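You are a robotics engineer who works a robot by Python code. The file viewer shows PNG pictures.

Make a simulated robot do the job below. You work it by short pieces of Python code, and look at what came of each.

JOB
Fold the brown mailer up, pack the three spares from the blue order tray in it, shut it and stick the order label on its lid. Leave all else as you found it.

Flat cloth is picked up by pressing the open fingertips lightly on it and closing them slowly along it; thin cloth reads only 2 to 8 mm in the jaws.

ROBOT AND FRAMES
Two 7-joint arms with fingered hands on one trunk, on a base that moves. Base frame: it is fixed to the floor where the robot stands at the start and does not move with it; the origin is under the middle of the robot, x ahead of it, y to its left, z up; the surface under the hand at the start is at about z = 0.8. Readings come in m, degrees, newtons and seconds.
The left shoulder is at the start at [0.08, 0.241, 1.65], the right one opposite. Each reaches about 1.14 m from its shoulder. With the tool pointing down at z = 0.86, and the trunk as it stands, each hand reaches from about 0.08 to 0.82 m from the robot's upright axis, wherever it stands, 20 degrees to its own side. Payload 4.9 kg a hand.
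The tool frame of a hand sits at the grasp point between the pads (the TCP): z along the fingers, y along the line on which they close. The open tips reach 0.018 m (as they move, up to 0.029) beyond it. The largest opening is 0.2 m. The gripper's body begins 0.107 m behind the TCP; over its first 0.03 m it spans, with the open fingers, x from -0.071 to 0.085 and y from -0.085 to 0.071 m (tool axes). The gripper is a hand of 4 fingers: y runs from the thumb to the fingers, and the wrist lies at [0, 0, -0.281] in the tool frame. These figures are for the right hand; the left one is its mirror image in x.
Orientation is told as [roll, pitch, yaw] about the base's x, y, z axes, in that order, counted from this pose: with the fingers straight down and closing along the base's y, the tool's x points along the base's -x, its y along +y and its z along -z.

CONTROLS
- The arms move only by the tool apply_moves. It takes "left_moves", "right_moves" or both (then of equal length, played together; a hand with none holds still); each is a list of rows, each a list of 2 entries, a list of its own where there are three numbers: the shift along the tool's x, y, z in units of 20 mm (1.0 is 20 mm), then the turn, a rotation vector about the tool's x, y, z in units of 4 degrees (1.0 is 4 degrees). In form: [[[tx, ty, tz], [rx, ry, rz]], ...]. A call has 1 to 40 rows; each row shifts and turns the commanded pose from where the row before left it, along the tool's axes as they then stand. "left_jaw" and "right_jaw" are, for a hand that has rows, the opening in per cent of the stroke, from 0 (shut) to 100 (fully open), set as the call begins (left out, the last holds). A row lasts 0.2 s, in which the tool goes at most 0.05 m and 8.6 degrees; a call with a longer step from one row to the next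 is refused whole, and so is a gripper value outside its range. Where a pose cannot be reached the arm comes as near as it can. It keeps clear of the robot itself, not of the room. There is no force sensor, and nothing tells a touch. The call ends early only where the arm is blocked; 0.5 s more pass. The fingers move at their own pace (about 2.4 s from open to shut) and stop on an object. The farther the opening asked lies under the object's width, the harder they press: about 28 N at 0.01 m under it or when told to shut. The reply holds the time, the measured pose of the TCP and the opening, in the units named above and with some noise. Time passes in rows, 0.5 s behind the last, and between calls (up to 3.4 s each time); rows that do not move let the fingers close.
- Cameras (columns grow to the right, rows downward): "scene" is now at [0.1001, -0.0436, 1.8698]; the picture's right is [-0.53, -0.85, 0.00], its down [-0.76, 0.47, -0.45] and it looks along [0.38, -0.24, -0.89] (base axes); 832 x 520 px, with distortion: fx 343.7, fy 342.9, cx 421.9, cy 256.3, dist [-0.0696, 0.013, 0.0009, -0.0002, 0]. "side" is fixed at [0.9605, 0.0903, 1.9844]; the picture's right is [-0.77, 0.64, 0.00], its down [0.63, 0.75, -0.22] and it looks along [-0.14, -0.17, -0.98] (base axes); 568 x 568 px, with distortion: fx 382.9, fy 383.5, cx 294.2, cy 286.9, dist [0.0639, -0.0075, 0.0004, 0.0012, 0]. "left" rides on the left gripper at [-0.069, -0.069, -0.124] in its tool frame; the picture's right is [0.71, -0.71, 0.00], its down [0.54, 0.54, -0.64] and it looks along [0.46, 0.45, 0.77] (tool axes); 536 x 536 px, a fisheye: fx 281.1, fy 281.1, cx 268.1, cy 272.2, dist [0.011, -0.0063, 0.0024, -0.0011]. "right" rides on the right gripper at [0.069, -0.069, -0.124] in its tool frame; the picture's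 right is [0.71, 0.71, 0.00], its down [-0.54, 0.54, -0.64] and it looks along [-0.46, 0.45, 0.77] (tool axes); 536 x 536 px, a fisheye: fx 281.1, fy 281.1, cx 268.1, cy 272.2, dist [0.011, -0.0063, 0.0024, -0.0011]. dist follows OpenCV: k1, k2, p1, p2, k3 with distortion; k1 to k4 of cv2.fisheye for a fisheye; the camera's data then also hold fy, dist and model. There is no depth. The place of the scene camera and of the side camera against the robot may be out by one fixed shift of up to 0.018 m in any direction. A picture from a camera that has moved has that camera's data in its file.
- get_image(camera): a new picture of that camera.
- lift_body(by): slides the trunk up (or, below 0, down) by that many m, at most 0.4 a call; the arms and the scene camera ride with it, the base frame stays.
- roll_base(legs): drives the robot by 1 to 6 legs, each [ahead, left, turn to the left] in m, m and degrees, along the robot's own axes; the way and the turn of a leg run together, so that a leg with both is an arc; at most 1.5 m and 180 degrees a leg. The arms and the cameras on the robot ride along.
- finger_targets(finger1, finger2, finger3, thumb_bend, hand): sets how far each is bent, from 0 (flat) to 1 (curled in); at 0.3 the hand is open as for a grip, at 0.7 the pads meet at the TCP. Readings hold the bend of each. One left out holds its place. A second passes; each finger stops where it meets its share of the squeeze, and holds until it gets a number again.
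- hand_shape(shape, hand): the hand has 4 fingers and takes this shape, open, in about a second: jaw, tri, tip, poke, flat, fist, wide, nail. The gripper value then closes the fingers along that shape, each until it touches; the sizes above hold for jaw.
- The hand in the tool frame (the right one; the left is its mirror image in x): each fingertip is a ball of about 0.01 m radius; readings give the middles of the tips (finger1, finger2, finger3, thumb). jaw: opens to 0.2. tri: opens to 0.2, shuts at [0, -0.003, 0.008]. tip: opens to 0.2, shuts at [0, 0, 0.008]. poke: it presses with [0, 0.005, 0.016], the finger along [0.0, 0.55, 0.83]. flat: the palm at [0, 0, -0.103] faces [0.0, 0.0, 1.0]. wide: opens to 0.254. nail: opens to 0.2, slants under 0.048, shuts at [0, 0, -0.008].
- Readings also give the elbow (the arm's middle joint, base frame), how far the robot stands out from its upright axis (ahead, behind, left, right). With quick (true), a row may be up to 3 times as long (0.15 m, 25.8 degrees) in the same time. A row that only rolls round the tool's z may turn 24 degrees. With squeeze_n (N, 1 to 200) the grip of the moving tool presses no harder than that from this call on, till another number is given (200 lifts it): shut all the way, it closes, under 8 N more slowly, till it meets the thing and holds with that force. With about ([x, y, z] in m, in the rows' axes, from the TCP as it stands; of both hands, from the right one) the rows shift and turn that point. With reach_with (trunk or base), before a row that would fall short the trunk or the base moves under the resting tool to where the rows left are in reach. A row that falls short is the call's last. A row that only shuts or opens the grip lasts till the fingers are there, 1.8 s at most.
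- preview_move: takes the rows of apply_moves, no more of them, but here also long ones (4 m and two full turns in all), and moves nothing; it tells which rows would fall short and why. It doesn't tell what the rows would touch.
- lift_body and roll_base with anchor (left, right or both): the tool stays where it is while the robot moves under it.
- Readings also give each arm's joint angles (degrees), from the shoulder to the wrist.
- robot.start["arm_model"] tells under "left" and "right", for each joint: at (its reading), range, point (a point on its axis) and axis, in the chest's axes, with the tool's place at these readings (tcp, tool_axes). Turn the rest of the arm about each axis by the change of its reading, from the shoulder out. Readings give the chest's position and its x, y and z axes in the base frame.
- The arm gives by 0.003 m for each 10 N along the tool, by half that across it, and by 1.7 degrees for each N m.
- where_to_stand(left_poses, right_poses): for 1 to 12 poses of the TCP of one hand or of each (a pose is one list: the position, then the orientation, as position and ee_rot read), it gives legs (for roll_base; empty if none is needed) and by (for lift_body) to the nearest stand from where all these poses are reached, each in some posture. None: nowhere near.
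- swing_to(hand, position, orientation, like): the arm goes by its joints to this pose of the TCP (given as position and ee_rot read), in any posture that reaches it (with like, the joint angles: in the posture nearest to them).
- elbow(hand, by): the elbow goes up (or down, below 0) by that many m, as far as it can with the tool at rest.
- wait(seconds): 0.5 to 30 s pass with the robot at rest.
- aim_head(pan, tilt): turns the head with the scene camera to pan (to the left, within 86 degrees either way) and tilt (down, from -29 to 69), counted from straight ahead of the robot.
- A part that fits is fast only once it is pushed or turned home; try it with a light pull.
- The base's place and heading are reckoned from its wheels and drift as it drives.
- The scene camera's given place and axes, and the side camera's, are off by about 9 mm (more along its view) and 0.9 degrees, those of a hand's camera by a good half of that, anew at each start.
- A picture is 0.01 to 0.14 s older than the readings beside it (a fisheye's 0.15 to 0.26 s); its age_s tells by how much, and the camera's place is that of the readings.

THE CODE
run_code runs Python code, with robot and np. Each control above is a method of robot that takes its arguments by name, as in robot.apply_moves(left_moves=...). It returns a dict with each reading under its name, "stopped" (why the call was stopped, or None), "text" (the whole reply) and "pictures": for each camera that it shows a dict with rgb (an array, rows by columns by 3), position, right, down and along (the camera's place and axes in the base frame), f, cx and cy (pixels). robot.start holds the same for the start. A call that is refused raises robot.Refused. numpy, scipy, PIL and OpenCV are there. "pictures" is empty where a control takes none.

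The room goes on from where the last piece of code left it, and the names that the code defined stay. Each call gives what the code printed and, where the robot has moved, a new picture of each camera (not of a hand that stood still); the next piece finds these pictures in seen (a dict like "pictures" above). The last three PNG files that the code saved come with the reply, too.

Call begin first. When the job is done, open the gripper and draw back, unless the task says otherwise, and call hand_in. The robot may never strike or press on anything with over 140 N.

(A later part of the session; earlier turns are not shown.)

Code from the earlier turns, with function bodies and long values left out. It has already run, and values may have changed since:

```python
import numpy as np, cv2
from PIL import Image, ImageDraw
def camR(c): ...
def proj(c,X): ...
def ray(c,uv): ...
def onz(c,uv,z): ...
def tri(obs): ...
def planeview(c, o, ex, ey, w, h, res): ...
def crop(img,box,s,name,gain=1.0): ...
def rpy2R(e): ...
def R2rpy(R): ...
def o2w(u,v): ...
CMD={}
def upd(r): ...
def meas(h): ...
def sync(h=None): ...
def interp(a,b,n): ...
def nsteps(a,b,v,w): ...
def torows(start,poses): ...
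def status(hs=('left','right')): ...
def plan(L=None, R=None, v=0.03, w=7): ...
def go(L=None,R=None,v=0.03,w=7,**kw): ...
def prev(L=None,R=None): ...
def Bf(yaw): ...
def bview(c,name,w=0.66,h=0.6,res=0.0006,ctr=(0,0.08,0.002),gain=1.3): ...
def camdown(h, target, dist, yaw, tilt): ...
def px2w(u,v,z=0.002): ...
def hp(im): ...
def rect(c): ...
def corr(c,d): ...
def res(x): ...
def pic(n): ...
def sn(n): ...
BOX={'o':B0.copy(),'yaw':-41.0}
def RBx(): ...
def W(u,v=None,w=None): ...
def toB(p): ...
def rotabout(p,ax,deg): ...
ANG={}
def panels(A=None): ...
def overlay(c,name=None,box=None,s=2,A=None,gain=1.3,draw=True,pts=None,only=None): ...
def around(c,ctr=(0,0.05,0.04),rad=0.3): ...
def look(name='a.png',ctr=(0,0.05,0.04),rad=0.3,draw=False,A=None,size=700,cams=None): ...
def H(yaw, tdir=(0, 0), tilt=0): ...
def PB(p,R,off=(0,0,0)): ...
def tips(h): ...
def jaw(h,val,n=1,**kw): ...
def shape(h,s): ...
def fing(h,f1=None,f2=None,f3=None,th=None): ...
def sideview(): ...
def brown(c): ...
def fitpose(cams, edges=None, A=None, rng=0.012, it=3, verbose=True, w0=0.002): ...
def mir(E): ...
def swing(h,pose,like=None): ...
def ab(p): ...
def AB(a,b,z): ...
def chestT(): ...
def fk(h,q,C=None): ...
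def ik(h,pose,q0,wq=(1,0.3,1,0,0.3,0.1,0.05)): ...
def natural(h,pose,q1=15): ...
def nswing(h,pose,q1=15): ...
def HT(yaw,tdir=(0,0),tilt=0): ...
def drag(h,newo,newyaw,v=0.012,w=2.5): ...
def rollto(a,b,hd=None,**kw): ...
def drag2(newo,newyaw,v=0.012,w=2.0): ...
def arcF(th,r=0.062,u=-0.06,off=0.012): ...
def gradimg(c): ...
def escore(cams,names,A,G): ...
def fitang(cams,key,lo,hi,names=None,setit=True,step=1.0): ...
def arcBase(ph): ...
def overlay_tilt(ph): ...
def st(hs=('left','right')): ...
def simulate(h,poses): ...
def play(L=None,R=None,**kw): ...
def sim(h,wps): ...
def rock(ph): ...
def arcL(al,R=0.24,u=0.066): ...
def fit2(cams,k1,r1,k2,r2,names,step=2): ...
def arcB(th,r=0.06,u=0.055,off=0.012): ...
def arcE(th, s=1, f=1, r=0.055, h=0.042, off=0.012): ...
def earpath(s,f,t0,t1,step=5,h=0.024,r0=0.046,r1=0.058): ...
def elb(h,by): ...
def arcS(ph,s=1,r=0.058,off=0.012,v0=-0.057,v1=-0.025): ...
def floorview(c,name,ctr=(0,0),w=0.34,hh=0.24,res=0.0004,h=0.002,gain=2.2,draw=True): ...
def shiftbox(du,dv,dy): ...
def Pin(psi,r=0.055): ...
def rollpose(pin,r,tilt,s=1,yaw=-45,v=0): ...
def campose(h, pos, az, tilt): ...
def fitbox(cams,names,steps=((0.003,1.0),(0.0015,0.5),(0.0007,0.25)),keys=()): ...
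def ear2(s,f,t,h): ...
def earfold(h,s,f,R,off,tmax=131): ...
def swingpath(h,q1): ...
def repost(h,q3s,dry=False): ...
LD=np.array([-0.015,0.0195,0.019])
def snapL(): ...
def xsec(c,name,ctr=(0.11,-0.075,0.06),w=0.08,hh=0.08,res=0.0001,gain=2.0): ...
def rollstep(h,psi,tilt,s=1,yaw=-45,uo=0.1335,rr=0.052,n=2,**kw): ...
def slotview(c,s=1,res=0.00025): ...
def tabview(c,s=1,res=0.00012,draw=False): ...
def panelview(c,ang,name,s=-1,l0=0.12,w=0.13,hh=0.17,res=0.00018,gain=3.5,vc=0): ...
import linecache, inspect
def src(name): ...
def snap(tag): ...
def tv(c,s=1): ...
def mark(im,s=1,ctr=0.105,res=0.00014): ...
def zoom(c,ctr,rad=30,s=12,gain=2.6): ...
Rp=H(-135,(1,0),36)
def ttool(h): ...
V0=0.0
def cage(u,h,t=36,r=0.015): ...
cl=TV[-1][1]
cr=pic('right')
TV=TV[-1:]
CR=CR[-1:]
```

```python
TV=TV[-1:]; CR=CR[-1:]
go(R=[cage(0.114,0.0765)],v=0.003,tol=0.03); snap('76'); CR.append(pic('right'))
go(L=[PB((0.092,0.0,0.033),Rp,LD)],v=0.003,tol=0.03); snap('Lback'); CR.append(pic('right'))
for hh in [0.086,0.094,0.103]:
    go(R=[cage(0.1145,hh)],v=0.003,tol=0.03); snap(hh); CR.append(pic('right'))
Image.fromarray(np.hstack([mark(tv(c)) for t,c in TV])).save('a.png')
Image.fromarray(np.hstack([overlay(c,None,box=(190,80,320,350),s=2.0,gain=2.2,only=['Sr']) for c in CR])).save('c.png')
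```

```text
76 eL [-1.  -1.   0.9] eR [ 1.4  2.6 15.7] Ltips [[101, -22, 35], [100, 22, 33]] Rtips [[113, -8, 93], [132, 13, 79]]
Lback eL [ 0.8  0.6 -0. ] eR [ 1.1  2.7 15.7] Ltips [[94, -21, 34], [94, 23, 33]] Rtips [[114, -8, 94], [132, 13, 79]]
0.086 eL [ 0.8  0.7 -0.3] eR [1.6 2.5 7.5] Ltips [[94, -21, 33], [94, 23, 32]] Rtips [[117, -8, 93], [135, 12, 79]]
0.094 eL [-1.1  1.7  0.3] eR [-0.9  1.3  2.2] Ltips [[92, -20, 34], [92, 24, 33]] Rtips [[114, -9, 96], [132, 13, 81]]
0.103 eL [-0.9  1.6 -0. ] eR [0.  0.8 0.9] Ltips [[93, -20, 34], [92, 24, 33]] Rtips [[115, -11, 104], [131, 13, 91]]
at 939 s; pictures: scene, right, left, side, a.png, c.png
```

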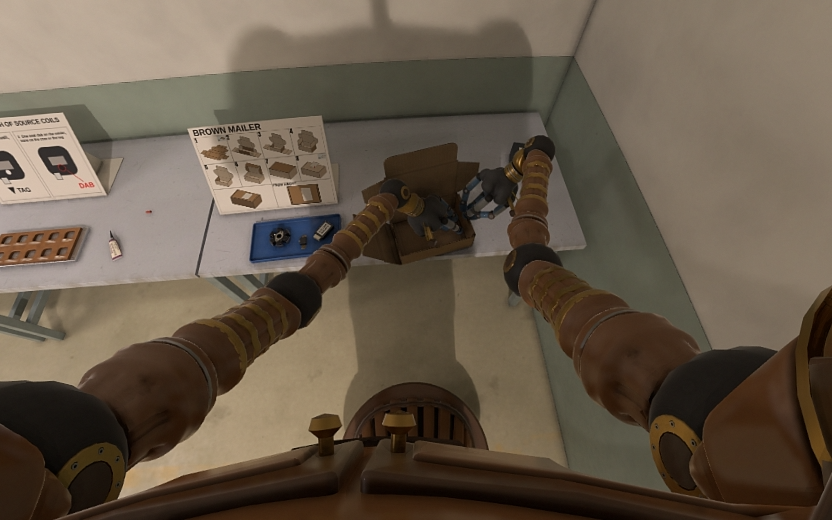

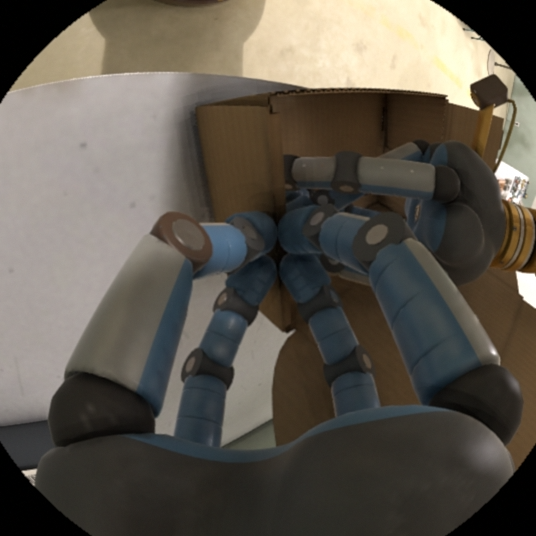

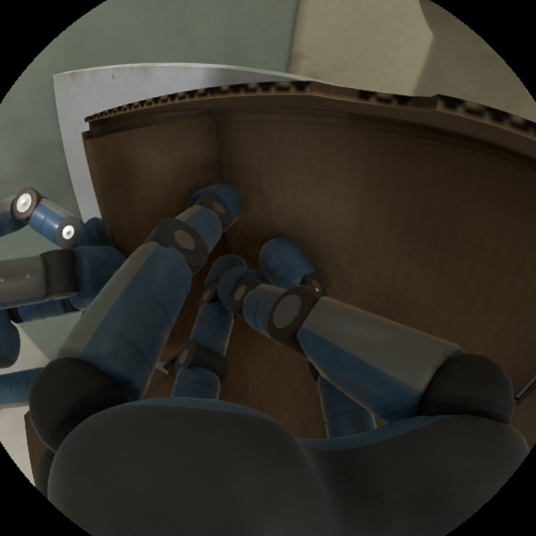

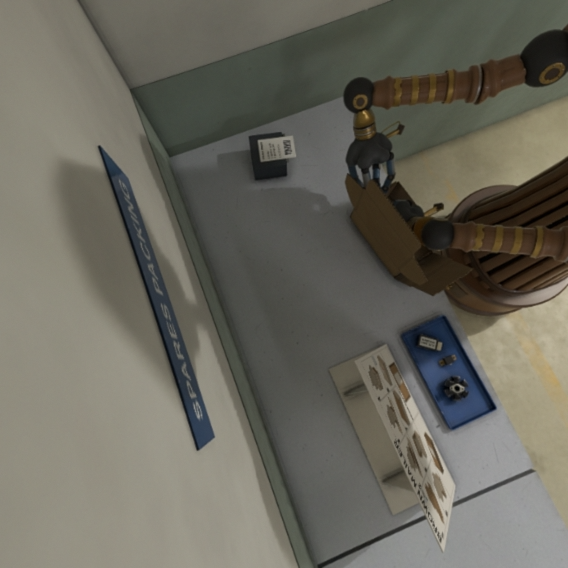

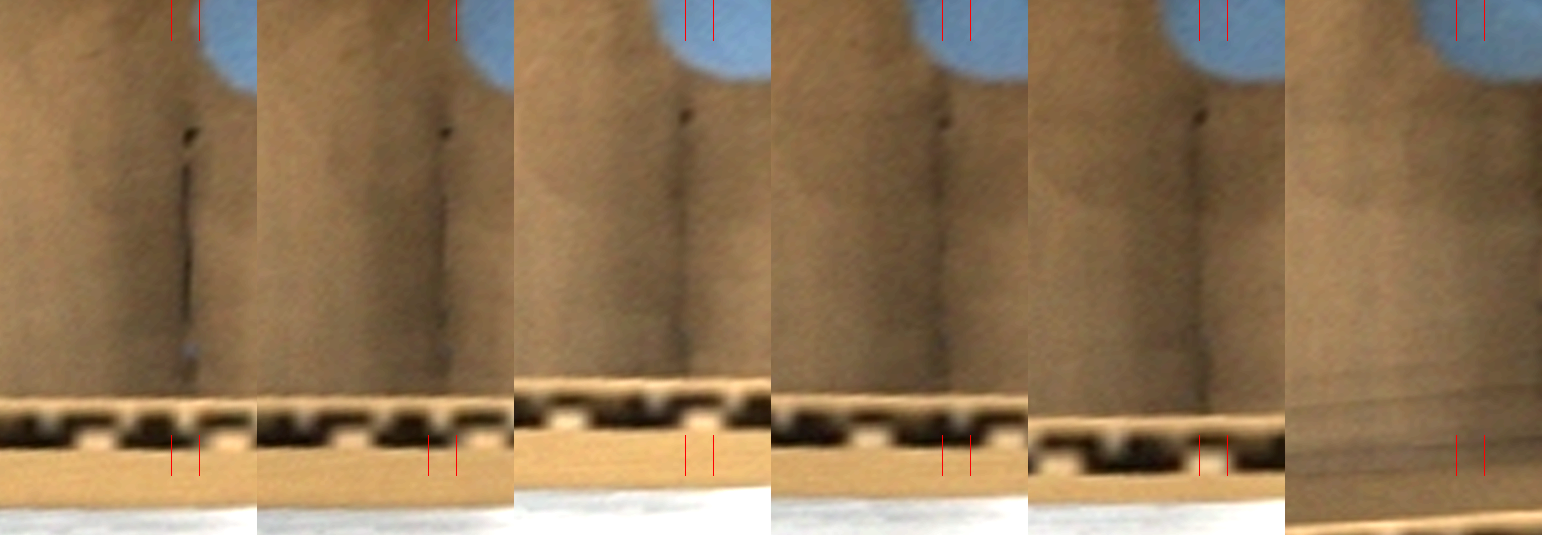

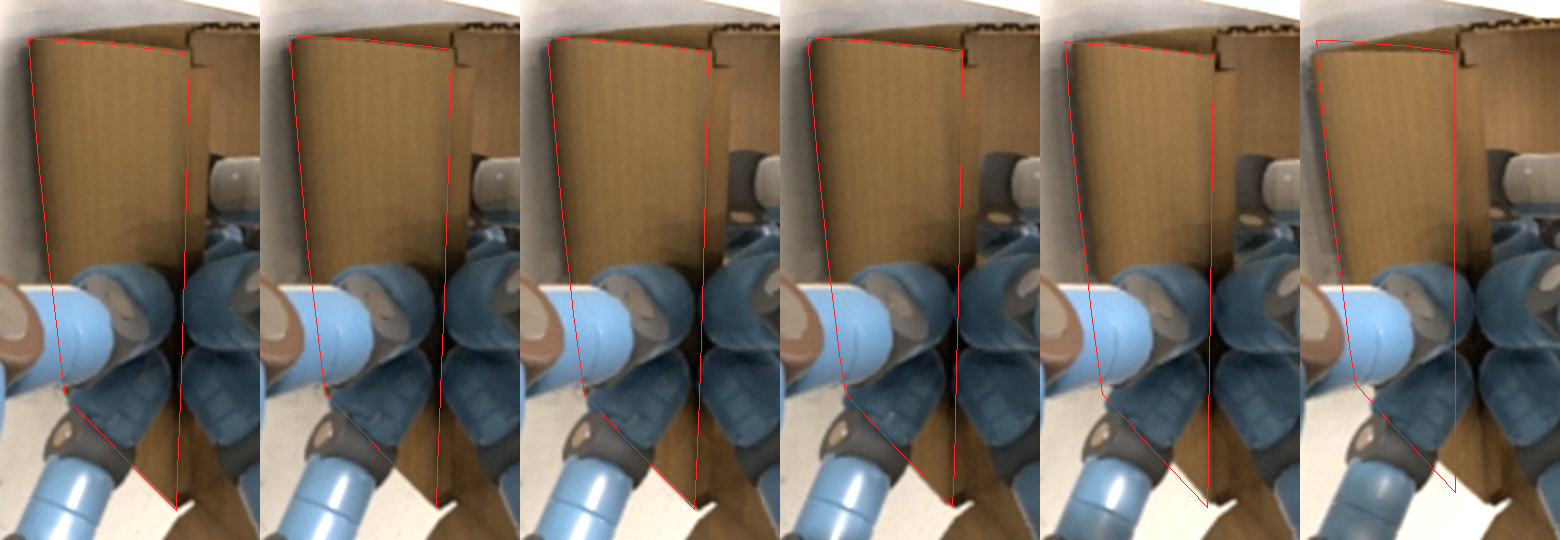

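```python
go(R=[cage(0.1145,0.095)],v=0.003,tol=0.03)
go(L=[PB((0.05,0.0,0.042),Rp,LD)],v=0.01,tol=0.03)
jaw('right',16,3); st()
go(R=[cage(0.1145,0.115),cage(0.15,0.15)],v=0.008,tol=0.03)
cl=pic('left'); cr=pic('right')
floorview(cl,'a.png',gain=2.5)
Image.fromarray(np.hstack([np.clip(cl['rgb']*2.0,0,255).astype(np.uint8),np.clip(cr['rgb']*2.0,0,255).astype(np.uint8)])).resize((1608,804),Image.LANCZOS).save('c.png')
look('b.png',rad=0.3,draw=True)
```

```text
L tcpB [ 0.0182 -0.0032  0.0419] err [-0.9 -0.1 -1.1] [-0.3 -0.2  0.3] w 0.0334 q [  5  27 -39  58  49 -60 -18] elb ab [0.05 0.43 1.18]
   tips [[51, -22, 42], [50, 23, 41], [17, 1, 35], [29, 17, 62]] [0.57, 0.56, 0.72, 0.76]
R tcpB [0.1281 0.0021 0.0958] err [0.3 2.1 0.6] [ 0.1 -0.   0.2] w 0.0319 q [  -2   35   28   50   16 -100  -74] elb ab [ 0.1  -0.06  1.22]
   tips [[108, -16, 100], [109, 20, 99], [137, 21, 79], [138, -16, 79]] [0.64, 0.64, 0.64, 0.64]
at 946 s; pictures: scene, right, left, side, a.png, c.png, b.png
```

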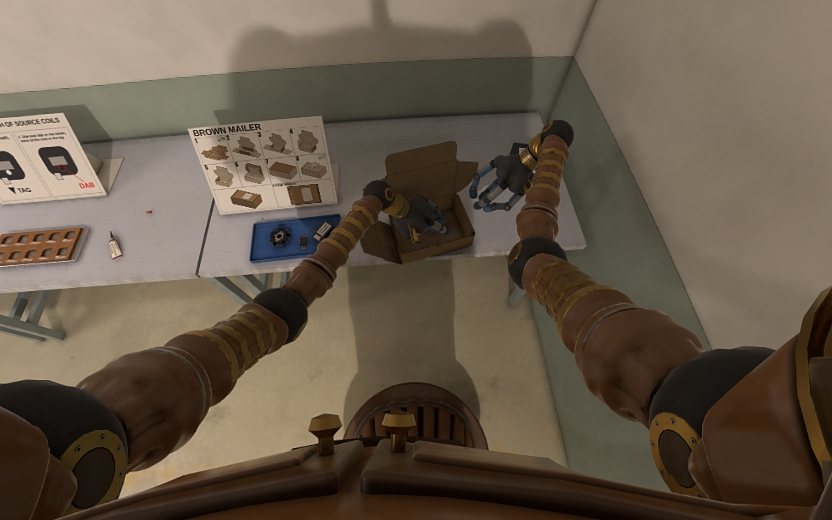

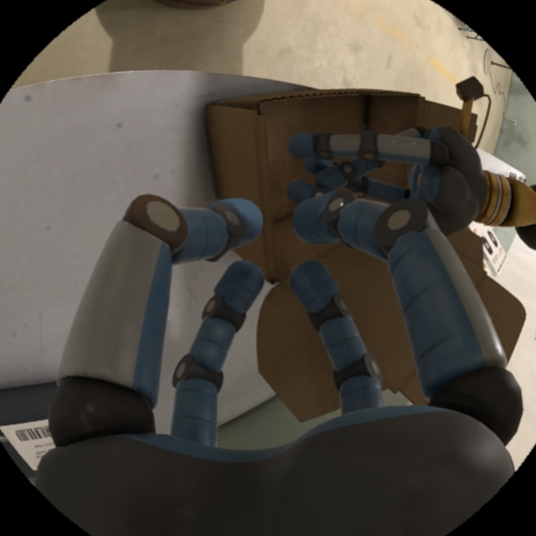

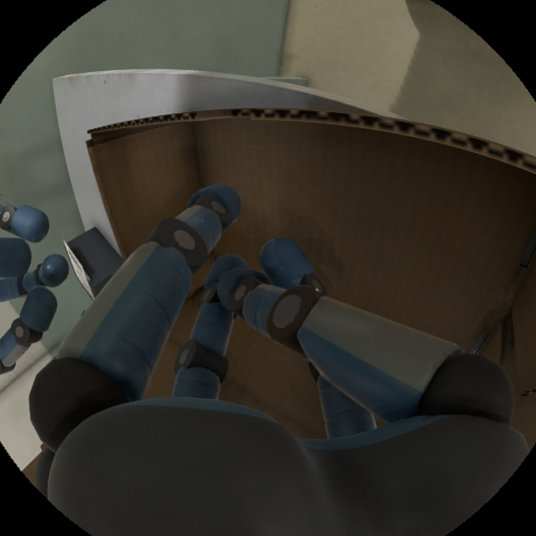

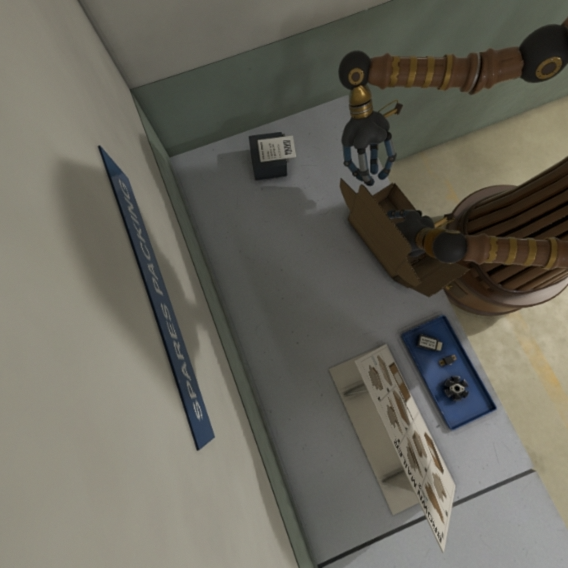

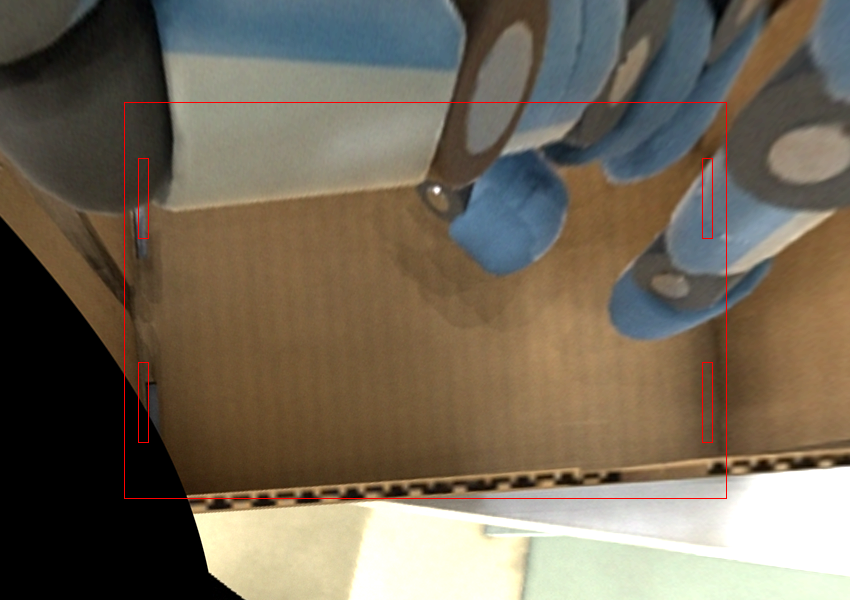

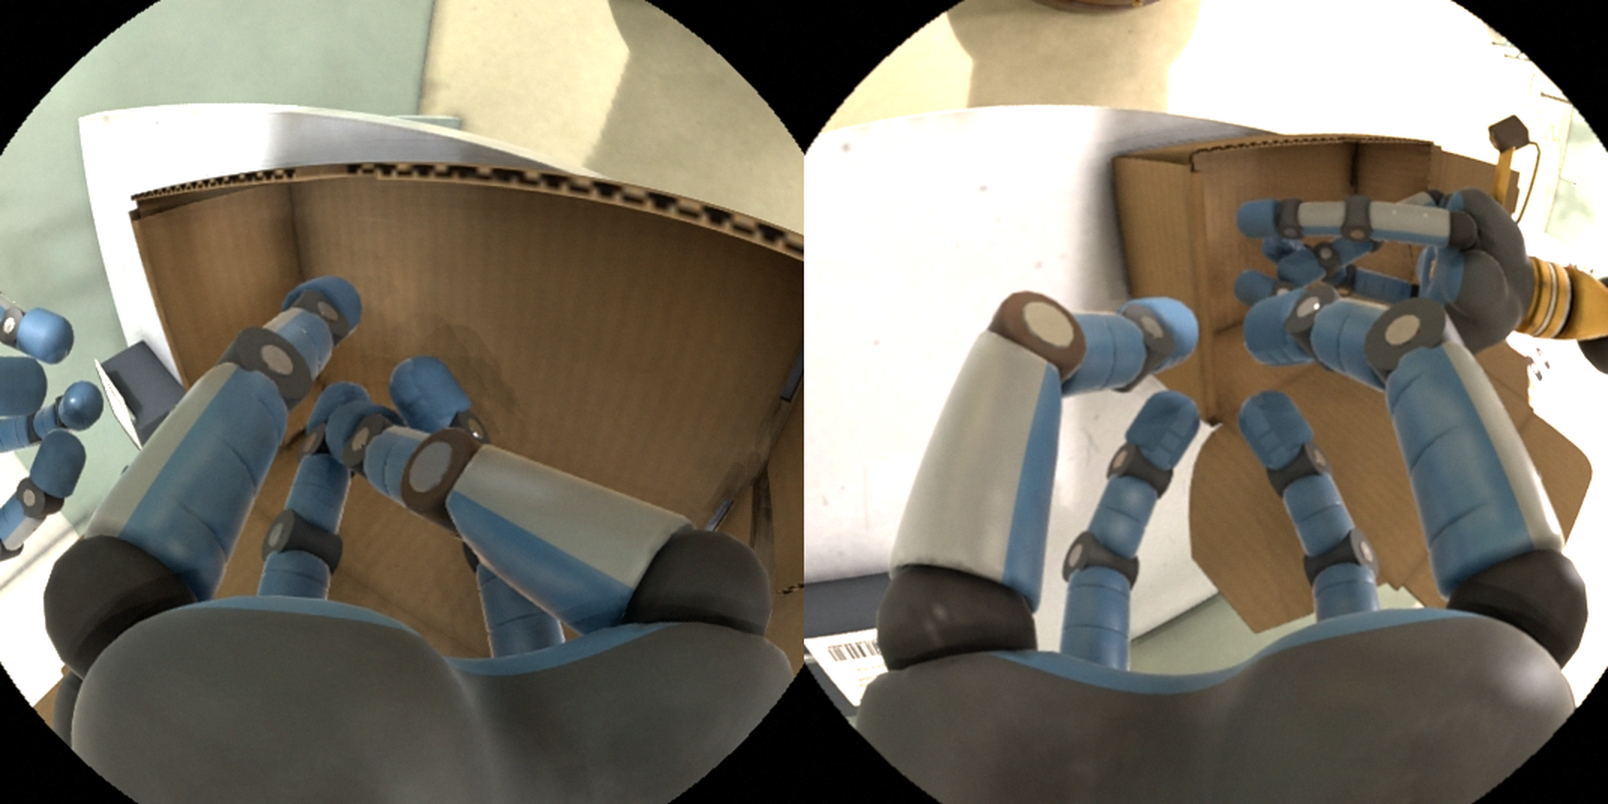

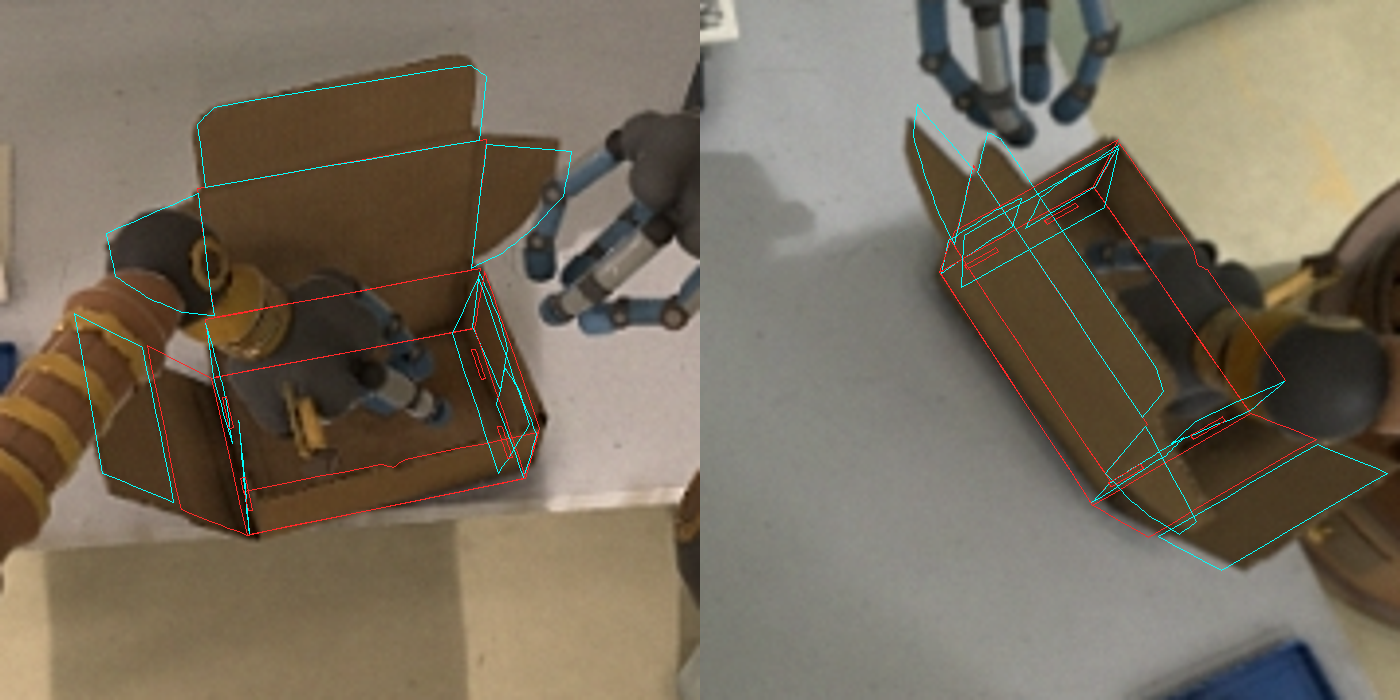

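```python
ANG['Ir']=180
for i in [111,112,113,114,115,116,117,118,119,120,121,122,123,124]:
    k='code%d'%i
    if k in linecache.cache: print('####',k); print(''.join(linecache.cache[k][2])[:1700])
```

```text
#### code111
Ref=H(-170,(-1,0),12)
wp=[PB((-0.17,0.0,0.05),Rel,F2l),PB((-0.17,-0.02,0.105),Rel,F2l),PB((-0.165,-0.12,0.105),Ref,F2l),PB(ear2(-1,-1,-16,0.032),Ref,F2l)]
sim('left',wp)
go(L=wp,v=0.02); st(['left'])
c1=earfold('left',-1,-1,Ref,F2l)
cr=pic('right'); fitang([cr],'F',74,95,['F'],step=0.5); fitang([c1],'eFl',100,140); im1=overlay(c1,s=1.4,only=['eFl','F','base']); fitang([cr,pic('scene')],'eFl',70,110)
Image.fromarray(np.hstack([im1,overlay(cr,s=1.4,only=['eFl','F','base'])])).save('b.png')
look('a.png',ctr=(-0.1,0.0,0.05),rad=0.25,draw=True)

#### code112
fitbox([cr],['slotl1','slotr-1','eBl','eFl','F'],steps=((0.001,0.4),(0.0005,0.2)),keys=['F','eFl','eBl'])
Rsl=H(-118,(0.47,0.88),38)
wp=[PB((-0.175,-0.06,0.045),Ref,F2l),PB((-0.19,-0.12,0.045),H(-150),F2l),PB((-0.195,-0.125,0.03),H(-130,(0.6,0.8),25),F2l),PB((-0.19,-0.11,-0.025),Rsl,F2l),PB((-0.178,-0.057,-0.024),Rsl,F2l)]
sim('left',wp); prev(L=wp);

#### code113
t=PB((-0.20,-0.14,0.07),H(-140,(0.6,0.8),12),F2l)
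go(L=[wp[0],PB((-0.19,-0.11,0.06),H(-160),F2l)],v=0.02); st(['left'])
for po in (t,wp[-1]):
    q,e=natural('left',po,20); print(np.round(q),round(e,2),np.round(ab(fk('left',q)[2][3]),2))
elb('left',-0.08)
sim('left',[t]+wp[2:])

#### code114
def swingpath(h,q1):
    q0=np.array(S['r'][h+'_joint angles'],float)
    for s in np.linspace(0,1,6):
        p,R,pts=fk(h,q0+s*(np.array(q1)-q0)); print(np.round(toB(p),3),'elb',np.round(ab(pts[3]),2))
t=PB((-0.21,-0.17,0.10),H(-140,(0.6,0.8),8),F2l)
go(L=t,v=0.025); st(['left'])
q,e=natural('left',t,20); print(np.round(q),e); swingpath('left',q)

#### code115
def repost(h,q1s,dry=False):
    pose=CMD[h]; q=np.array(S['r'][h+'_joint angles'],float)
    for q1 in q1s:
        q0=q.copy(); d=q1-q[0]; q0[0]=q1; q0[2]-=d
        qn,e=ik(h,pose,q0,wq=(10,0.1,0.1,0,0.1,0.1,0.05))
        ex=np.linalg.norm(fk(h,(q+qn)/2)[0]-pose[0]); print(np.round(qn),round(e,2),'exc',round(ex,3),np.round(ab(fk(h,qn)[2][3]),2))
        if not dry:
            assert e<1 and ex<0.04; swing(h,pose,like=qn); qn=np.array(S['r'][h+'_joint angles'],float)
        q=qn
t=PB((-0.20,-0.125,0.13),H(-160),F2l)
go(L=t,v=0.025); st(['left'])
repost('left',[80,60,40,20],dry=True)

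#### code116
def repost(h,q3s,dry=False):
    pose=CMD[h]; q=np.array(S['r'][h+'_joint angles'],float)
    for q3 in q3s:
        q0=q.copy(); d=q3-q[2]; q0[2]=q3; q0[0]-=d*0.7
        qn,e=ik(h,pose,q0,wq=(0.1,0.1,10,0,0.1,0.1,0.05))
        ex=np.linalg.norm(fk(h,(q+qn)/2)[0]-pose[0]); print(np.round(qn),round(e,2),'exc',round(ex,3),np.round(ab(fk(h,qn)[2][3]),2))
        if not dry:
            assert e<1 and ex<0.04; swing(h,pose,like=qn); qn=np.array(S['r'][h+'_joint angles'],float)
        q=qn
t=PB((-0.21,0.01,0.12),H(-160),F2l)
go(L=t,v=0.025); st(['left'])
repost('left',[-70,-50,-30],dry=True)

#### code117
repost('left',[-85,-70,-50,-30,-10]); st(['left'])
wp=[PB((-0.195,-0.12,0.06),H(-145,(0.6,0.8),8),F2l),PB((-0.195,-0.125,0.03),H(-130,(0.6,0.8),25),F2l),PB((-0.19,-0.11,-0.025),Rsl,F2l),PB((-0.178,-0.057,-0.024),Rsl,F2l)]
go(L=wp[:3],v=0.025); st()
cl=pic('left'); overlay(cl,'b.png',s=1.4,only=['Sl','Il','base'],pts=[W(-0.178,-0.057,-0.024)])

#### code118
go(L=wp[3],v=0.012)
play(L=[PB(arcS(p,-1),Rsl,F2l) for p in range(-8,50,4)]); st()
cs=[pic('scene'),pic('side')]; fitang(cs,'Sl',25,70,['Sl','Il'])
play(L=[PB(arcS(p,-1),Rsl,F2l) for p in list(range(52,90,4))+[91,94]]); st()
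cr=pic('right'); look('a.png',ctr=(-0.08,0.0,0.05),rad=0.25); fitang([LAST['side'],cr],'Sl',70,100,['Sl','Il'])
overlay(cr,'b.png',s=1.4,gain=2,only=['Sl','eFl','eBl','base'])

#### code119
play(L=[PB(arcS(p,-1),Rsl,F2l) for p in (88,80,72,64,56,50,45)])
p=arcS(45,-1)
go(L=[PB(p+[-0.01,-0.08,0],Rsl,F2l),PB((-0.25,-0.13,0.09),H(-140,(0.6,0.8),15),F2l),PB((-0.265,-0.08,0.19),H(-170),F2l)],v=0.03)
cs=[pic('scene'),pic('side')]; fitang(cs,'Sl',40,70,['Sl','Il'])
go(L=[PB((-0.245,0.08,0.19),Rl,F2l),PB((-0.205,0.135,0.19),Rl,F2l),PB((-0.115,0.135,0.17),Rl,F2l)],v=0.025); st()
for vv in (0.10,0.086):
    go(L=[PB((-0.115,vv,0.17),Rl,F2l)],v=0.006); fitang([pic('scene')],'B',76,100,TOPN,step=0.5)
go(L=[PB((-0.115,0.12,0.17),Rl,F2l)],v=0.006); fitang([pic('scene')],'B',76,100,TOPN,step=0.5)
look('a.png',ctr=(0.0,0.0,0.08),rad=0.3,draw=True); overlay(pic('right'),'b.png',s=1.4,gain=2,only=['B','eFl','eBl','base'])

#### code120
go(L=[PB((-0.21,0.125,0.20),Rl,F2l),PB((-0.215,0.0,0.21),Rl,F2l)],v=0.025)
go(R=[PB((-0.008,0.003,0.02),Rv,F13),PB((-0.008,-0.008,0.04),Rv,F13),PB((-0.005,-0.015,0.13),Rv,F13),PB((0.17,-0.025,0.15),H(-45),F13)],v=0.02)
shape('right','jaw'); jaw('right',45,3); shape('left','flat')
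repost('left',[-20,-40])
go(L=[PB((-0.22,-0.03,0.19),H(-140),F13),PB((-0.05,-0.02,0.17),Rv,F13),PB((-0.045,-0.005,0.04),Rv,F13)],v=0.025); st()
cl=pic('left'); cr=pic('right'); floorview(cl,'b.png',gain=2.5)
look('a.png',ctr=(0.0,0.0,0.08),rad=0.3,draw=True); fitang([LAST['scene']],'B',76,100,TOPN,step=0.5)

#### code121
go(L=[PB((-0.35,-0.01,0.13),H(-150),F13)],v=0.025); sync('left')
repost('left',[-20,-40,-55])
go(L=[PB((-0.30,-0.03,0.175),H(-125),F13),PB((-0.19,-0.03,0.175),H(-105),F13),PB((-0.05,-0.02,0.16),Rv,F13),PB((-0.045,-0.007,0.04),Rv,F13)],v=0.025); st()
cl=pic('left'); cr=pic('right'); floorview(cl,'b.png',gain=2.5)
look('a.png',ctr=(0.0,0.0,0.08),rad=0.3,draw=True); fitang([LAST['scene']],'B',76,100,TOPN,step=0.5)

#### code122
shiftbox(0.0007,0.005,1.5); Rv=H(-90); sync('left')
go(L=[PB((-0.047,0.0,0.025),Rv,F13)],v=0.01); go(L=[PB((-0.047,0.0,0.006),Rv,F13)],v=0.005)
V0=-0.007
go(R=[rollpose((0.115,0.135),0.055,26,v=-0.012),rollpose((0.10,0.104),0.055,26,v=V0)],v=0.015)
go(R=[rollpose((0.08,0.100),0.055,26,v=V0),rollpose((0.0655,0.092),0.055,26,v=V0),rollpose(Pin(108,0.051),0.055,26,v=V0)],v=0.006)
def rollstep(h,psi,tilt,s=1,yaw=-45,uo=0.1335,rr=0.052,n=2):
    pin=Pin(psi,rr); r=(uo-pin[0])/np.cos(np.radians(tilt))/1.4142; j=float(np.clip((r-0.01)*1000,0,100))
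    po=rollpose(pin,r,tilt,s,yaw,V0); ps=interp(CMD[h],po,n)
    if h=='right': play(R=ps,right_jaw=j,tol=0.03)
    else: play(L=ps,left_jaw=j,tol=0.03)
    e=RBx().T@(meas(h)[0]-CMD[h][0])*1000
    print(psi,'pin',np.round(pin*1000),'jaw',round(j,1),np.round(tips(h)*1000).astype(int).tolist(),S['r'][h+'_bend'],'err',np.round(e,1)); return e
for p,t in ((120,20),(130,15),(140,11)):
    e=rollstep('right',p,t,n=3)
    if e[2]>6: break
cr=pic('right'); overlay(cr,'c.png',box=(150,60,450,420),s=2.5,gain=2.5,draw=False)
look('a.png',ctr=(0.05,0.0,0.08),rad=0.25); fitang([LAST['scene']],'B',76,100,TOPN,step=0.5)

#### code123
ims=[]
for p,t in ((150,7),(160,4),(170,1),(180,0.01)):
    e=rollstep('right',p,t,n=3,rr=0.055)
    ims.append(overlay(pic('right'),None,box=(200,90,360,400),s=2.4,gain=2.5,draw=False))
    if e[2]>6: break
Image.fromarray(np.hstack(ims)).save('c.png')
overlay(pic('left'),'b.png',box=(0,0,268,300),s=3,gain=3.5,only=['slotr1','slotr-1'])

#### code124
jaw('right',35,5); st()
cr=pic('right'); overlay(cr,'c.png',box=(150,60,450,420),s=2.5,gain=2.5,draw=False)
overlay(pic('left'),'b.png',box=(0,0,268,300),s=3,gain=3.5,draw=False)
at 946 s; pictures: none, as the robot has not moved
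```

```python
shiftbox(0.0015,-0.001,3.0)
go(L=[PB((0.02,-0.01,0.10),H(-135,(1,0),25),LD),PB((-0.04,-0.03,0.17),H(-135,(1,0.3),20),LD),PB((-0.24,-0.04,0.20),H(-135,(1,0.2),20),LD)],v=0.025)
shape('left','jaw'); jaw('left',45,2)
Rg=H(-45,(0,1),6); TP=(0,0,0.010)
go(R=[PB((0.125,-0.012,0.13),H(-45,(-1,0.5),12),TP),PB((0.1175,-0.008,0.105),Rg,TP)],v=0.015,right_jaw=24)
st()
cr=pic('right'); overlay(cr,'c.png',s=1.6,gain=2.0,only=['Sr','base','F','slotl1','slotl-1','Ir']); look('a.png',rad=0.3,draw=True)
```

```text
{'o': array([ 0.44507516, -0.04707551,  0.8       ]), 'yaw': np.float64(-6.899999999999999)} [0.438 0.092 0.8  ]
L tcpB [-0.2715 -0.044   0.2077] err [-2.1  0.2 -1.8] [-0.2 -0.4  0.4] w 0.0905 q [  33    7  -34  110   23 -106  -22] elb ab [-0.08  0.47  1.13]
   tips [[-231, -83, 211], [-233, -6, 215], [-307, -4, 190], [-305, -82, 184]] [0.52, 0.52, 0.52, 0.52]
R tcpB [ 0.1168 -0.0074  0.1169] err [-0.7  1.6  2. ] [0.1 0.1 0.2] w 0.0474 q [-15  22  17  79  -5 -94 -60] elb ab [ 0.01 -0.    1.16]
   tips [[93, -31, 106], [93, 18, 112], [140, 16, 111], [140, -31, 106]] [0.6, 0.61, 0.61, 0.61]
at 956 s; pictures: scene, right, left, side, c.png, a.png
```

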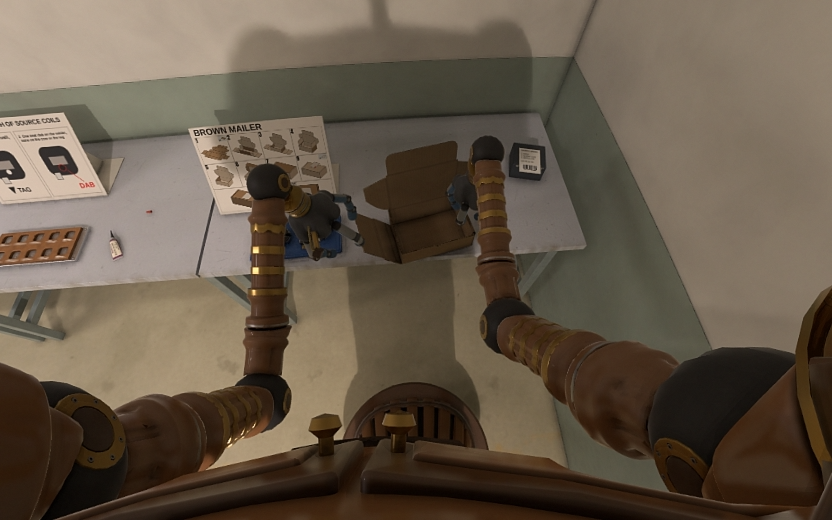

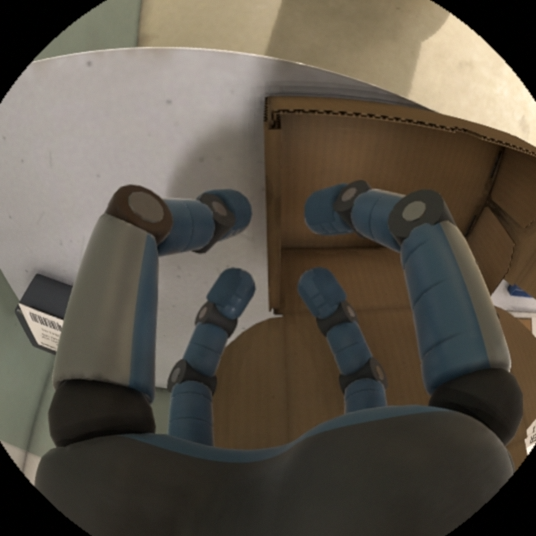

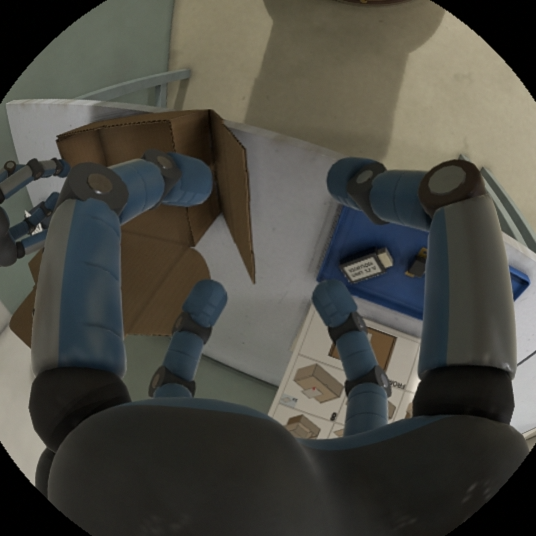

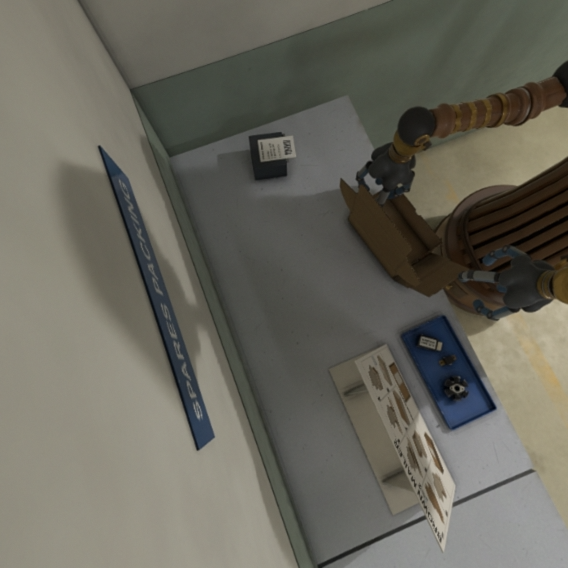

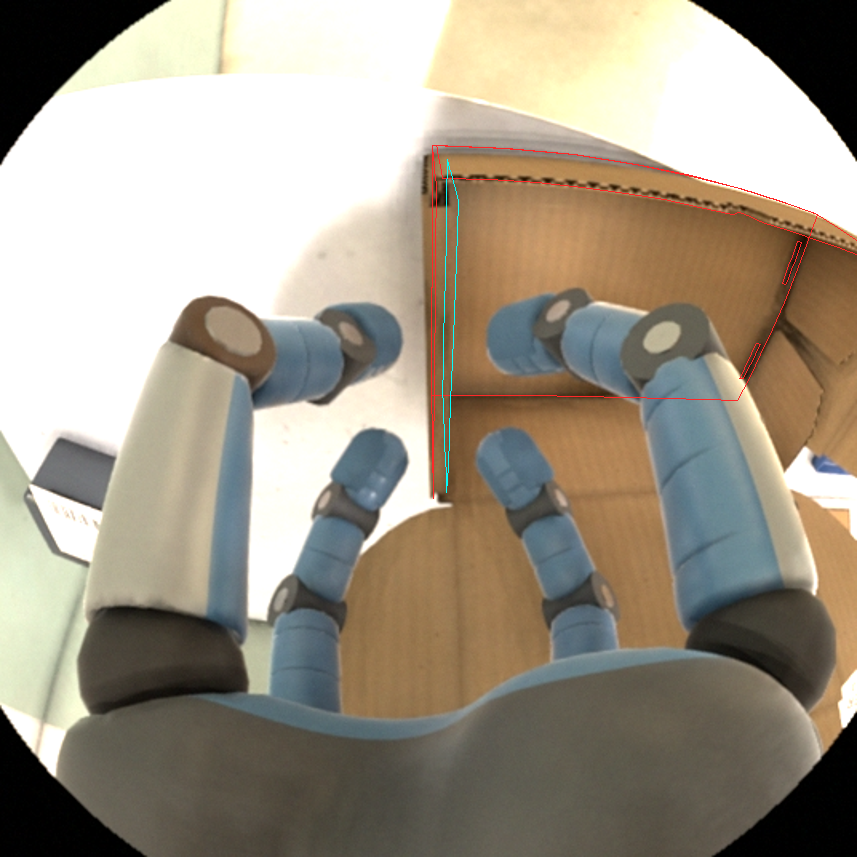

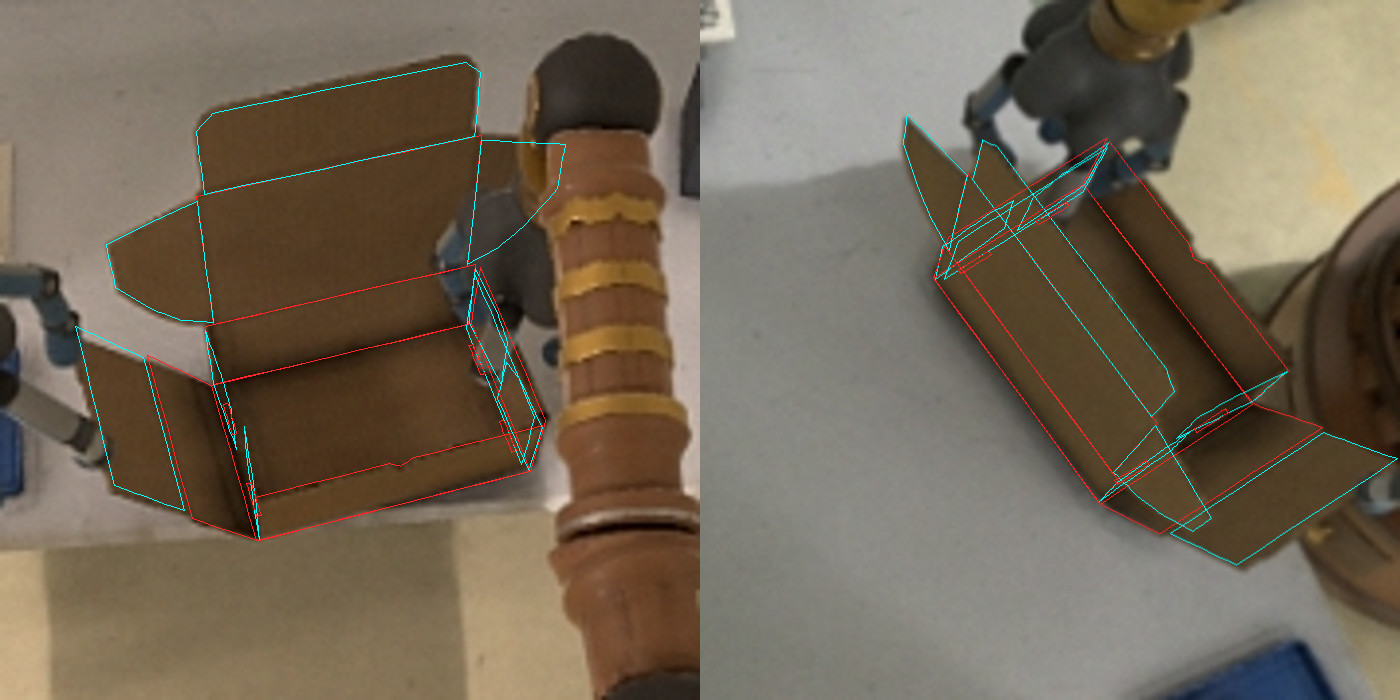

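```python
shiftbox(0.0005,0.001,0)
Rg=H(-45,(0,1),5)
go(R=[PB((0.118,-0.006,0.052),Rg,TP)],v=0.012)
jaw('right',0,5,squeeze_n=14); st(['right'])
def movebox(h,o1,yaw1,n=10,dz=0.0):
    old=dict(BOX); p0=toB(CMD[h][0]); R0=RBx().T@CMD[h][1]; ps=[]
    for f in np.linspace(1/n,1,n):
        BOX['o']=old['o']+(np.array(o1)-old['o'])*f; BOX['yaw']=old['yaw']+(yaw1-old['yaw'])*f
        ps.append((W(p0+np.array([0,0,dz*np.sin(np.pi*f)])),RBx()@R0))
    play(**{h[0].upper():ps},tol=0.03)
movebox('right',AB(0.462,0.085,0.8),-17.9,n=12)
st()
cr=pic('right'); overlay(cr,'c.png',s=1.6,gain=2.0,only=['Sr','base','F','slotl1','slotl-1','Ir']); look('a.png',rad=0.3,draw=True)
```

```text
{'o': array([ 0.44600785, -0.04769203,  0.8       ]), 'yaw': np.float64(-6.899999999999999)} [0.43907703 0.0917     0.8       ]
R tcpB [ 0.1187 -0.0069  0.063 ] err [ 0.7 -0.   1. ] [ 0.  -0.1  0.1] w 0.0151 q [-14  23  17  71  -5 -87 -60] elb ab [ 0.02 -0.01  1.17]
   tips [[106, -16, 55], [105, 4, 58], [128, 2, 58], [130, -17, 55]] [0.68, 0.68, 0.7, 0.67]
L tcpB [-0.2649 -0.1192  0.2077] err [-2.  -0.4 -1.8] [-0.1 -0.5  0.4] w 0.0905 q [  33    7  -34  110   23 -106  -22] elb ab [-0.08  0.47  1.13]
   tips [[-218, -149, 211], [-235, -75, 215], [-307, -87, 190], [-291, -163, 184]] [0.52, 0.52, 0.52, 0.52]
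R tcpB [ 0.1175 -0.0068  0.0631] err [-0.5  0.1  1.1] [-0.1 -0.3  0.3] w 0.0149 q [-15  23  18  70  -7 -87 -50] elb ab [ 0.02 -0.01  1.17]
   tips [[104, -16, 55], [104, 4, 58], [128, 4, 58], [128, -17, 55]] [0.68, 0.68, 0.69, 0.67]
at 963 s; pictures: scene, right, side, c.png, a.png
```

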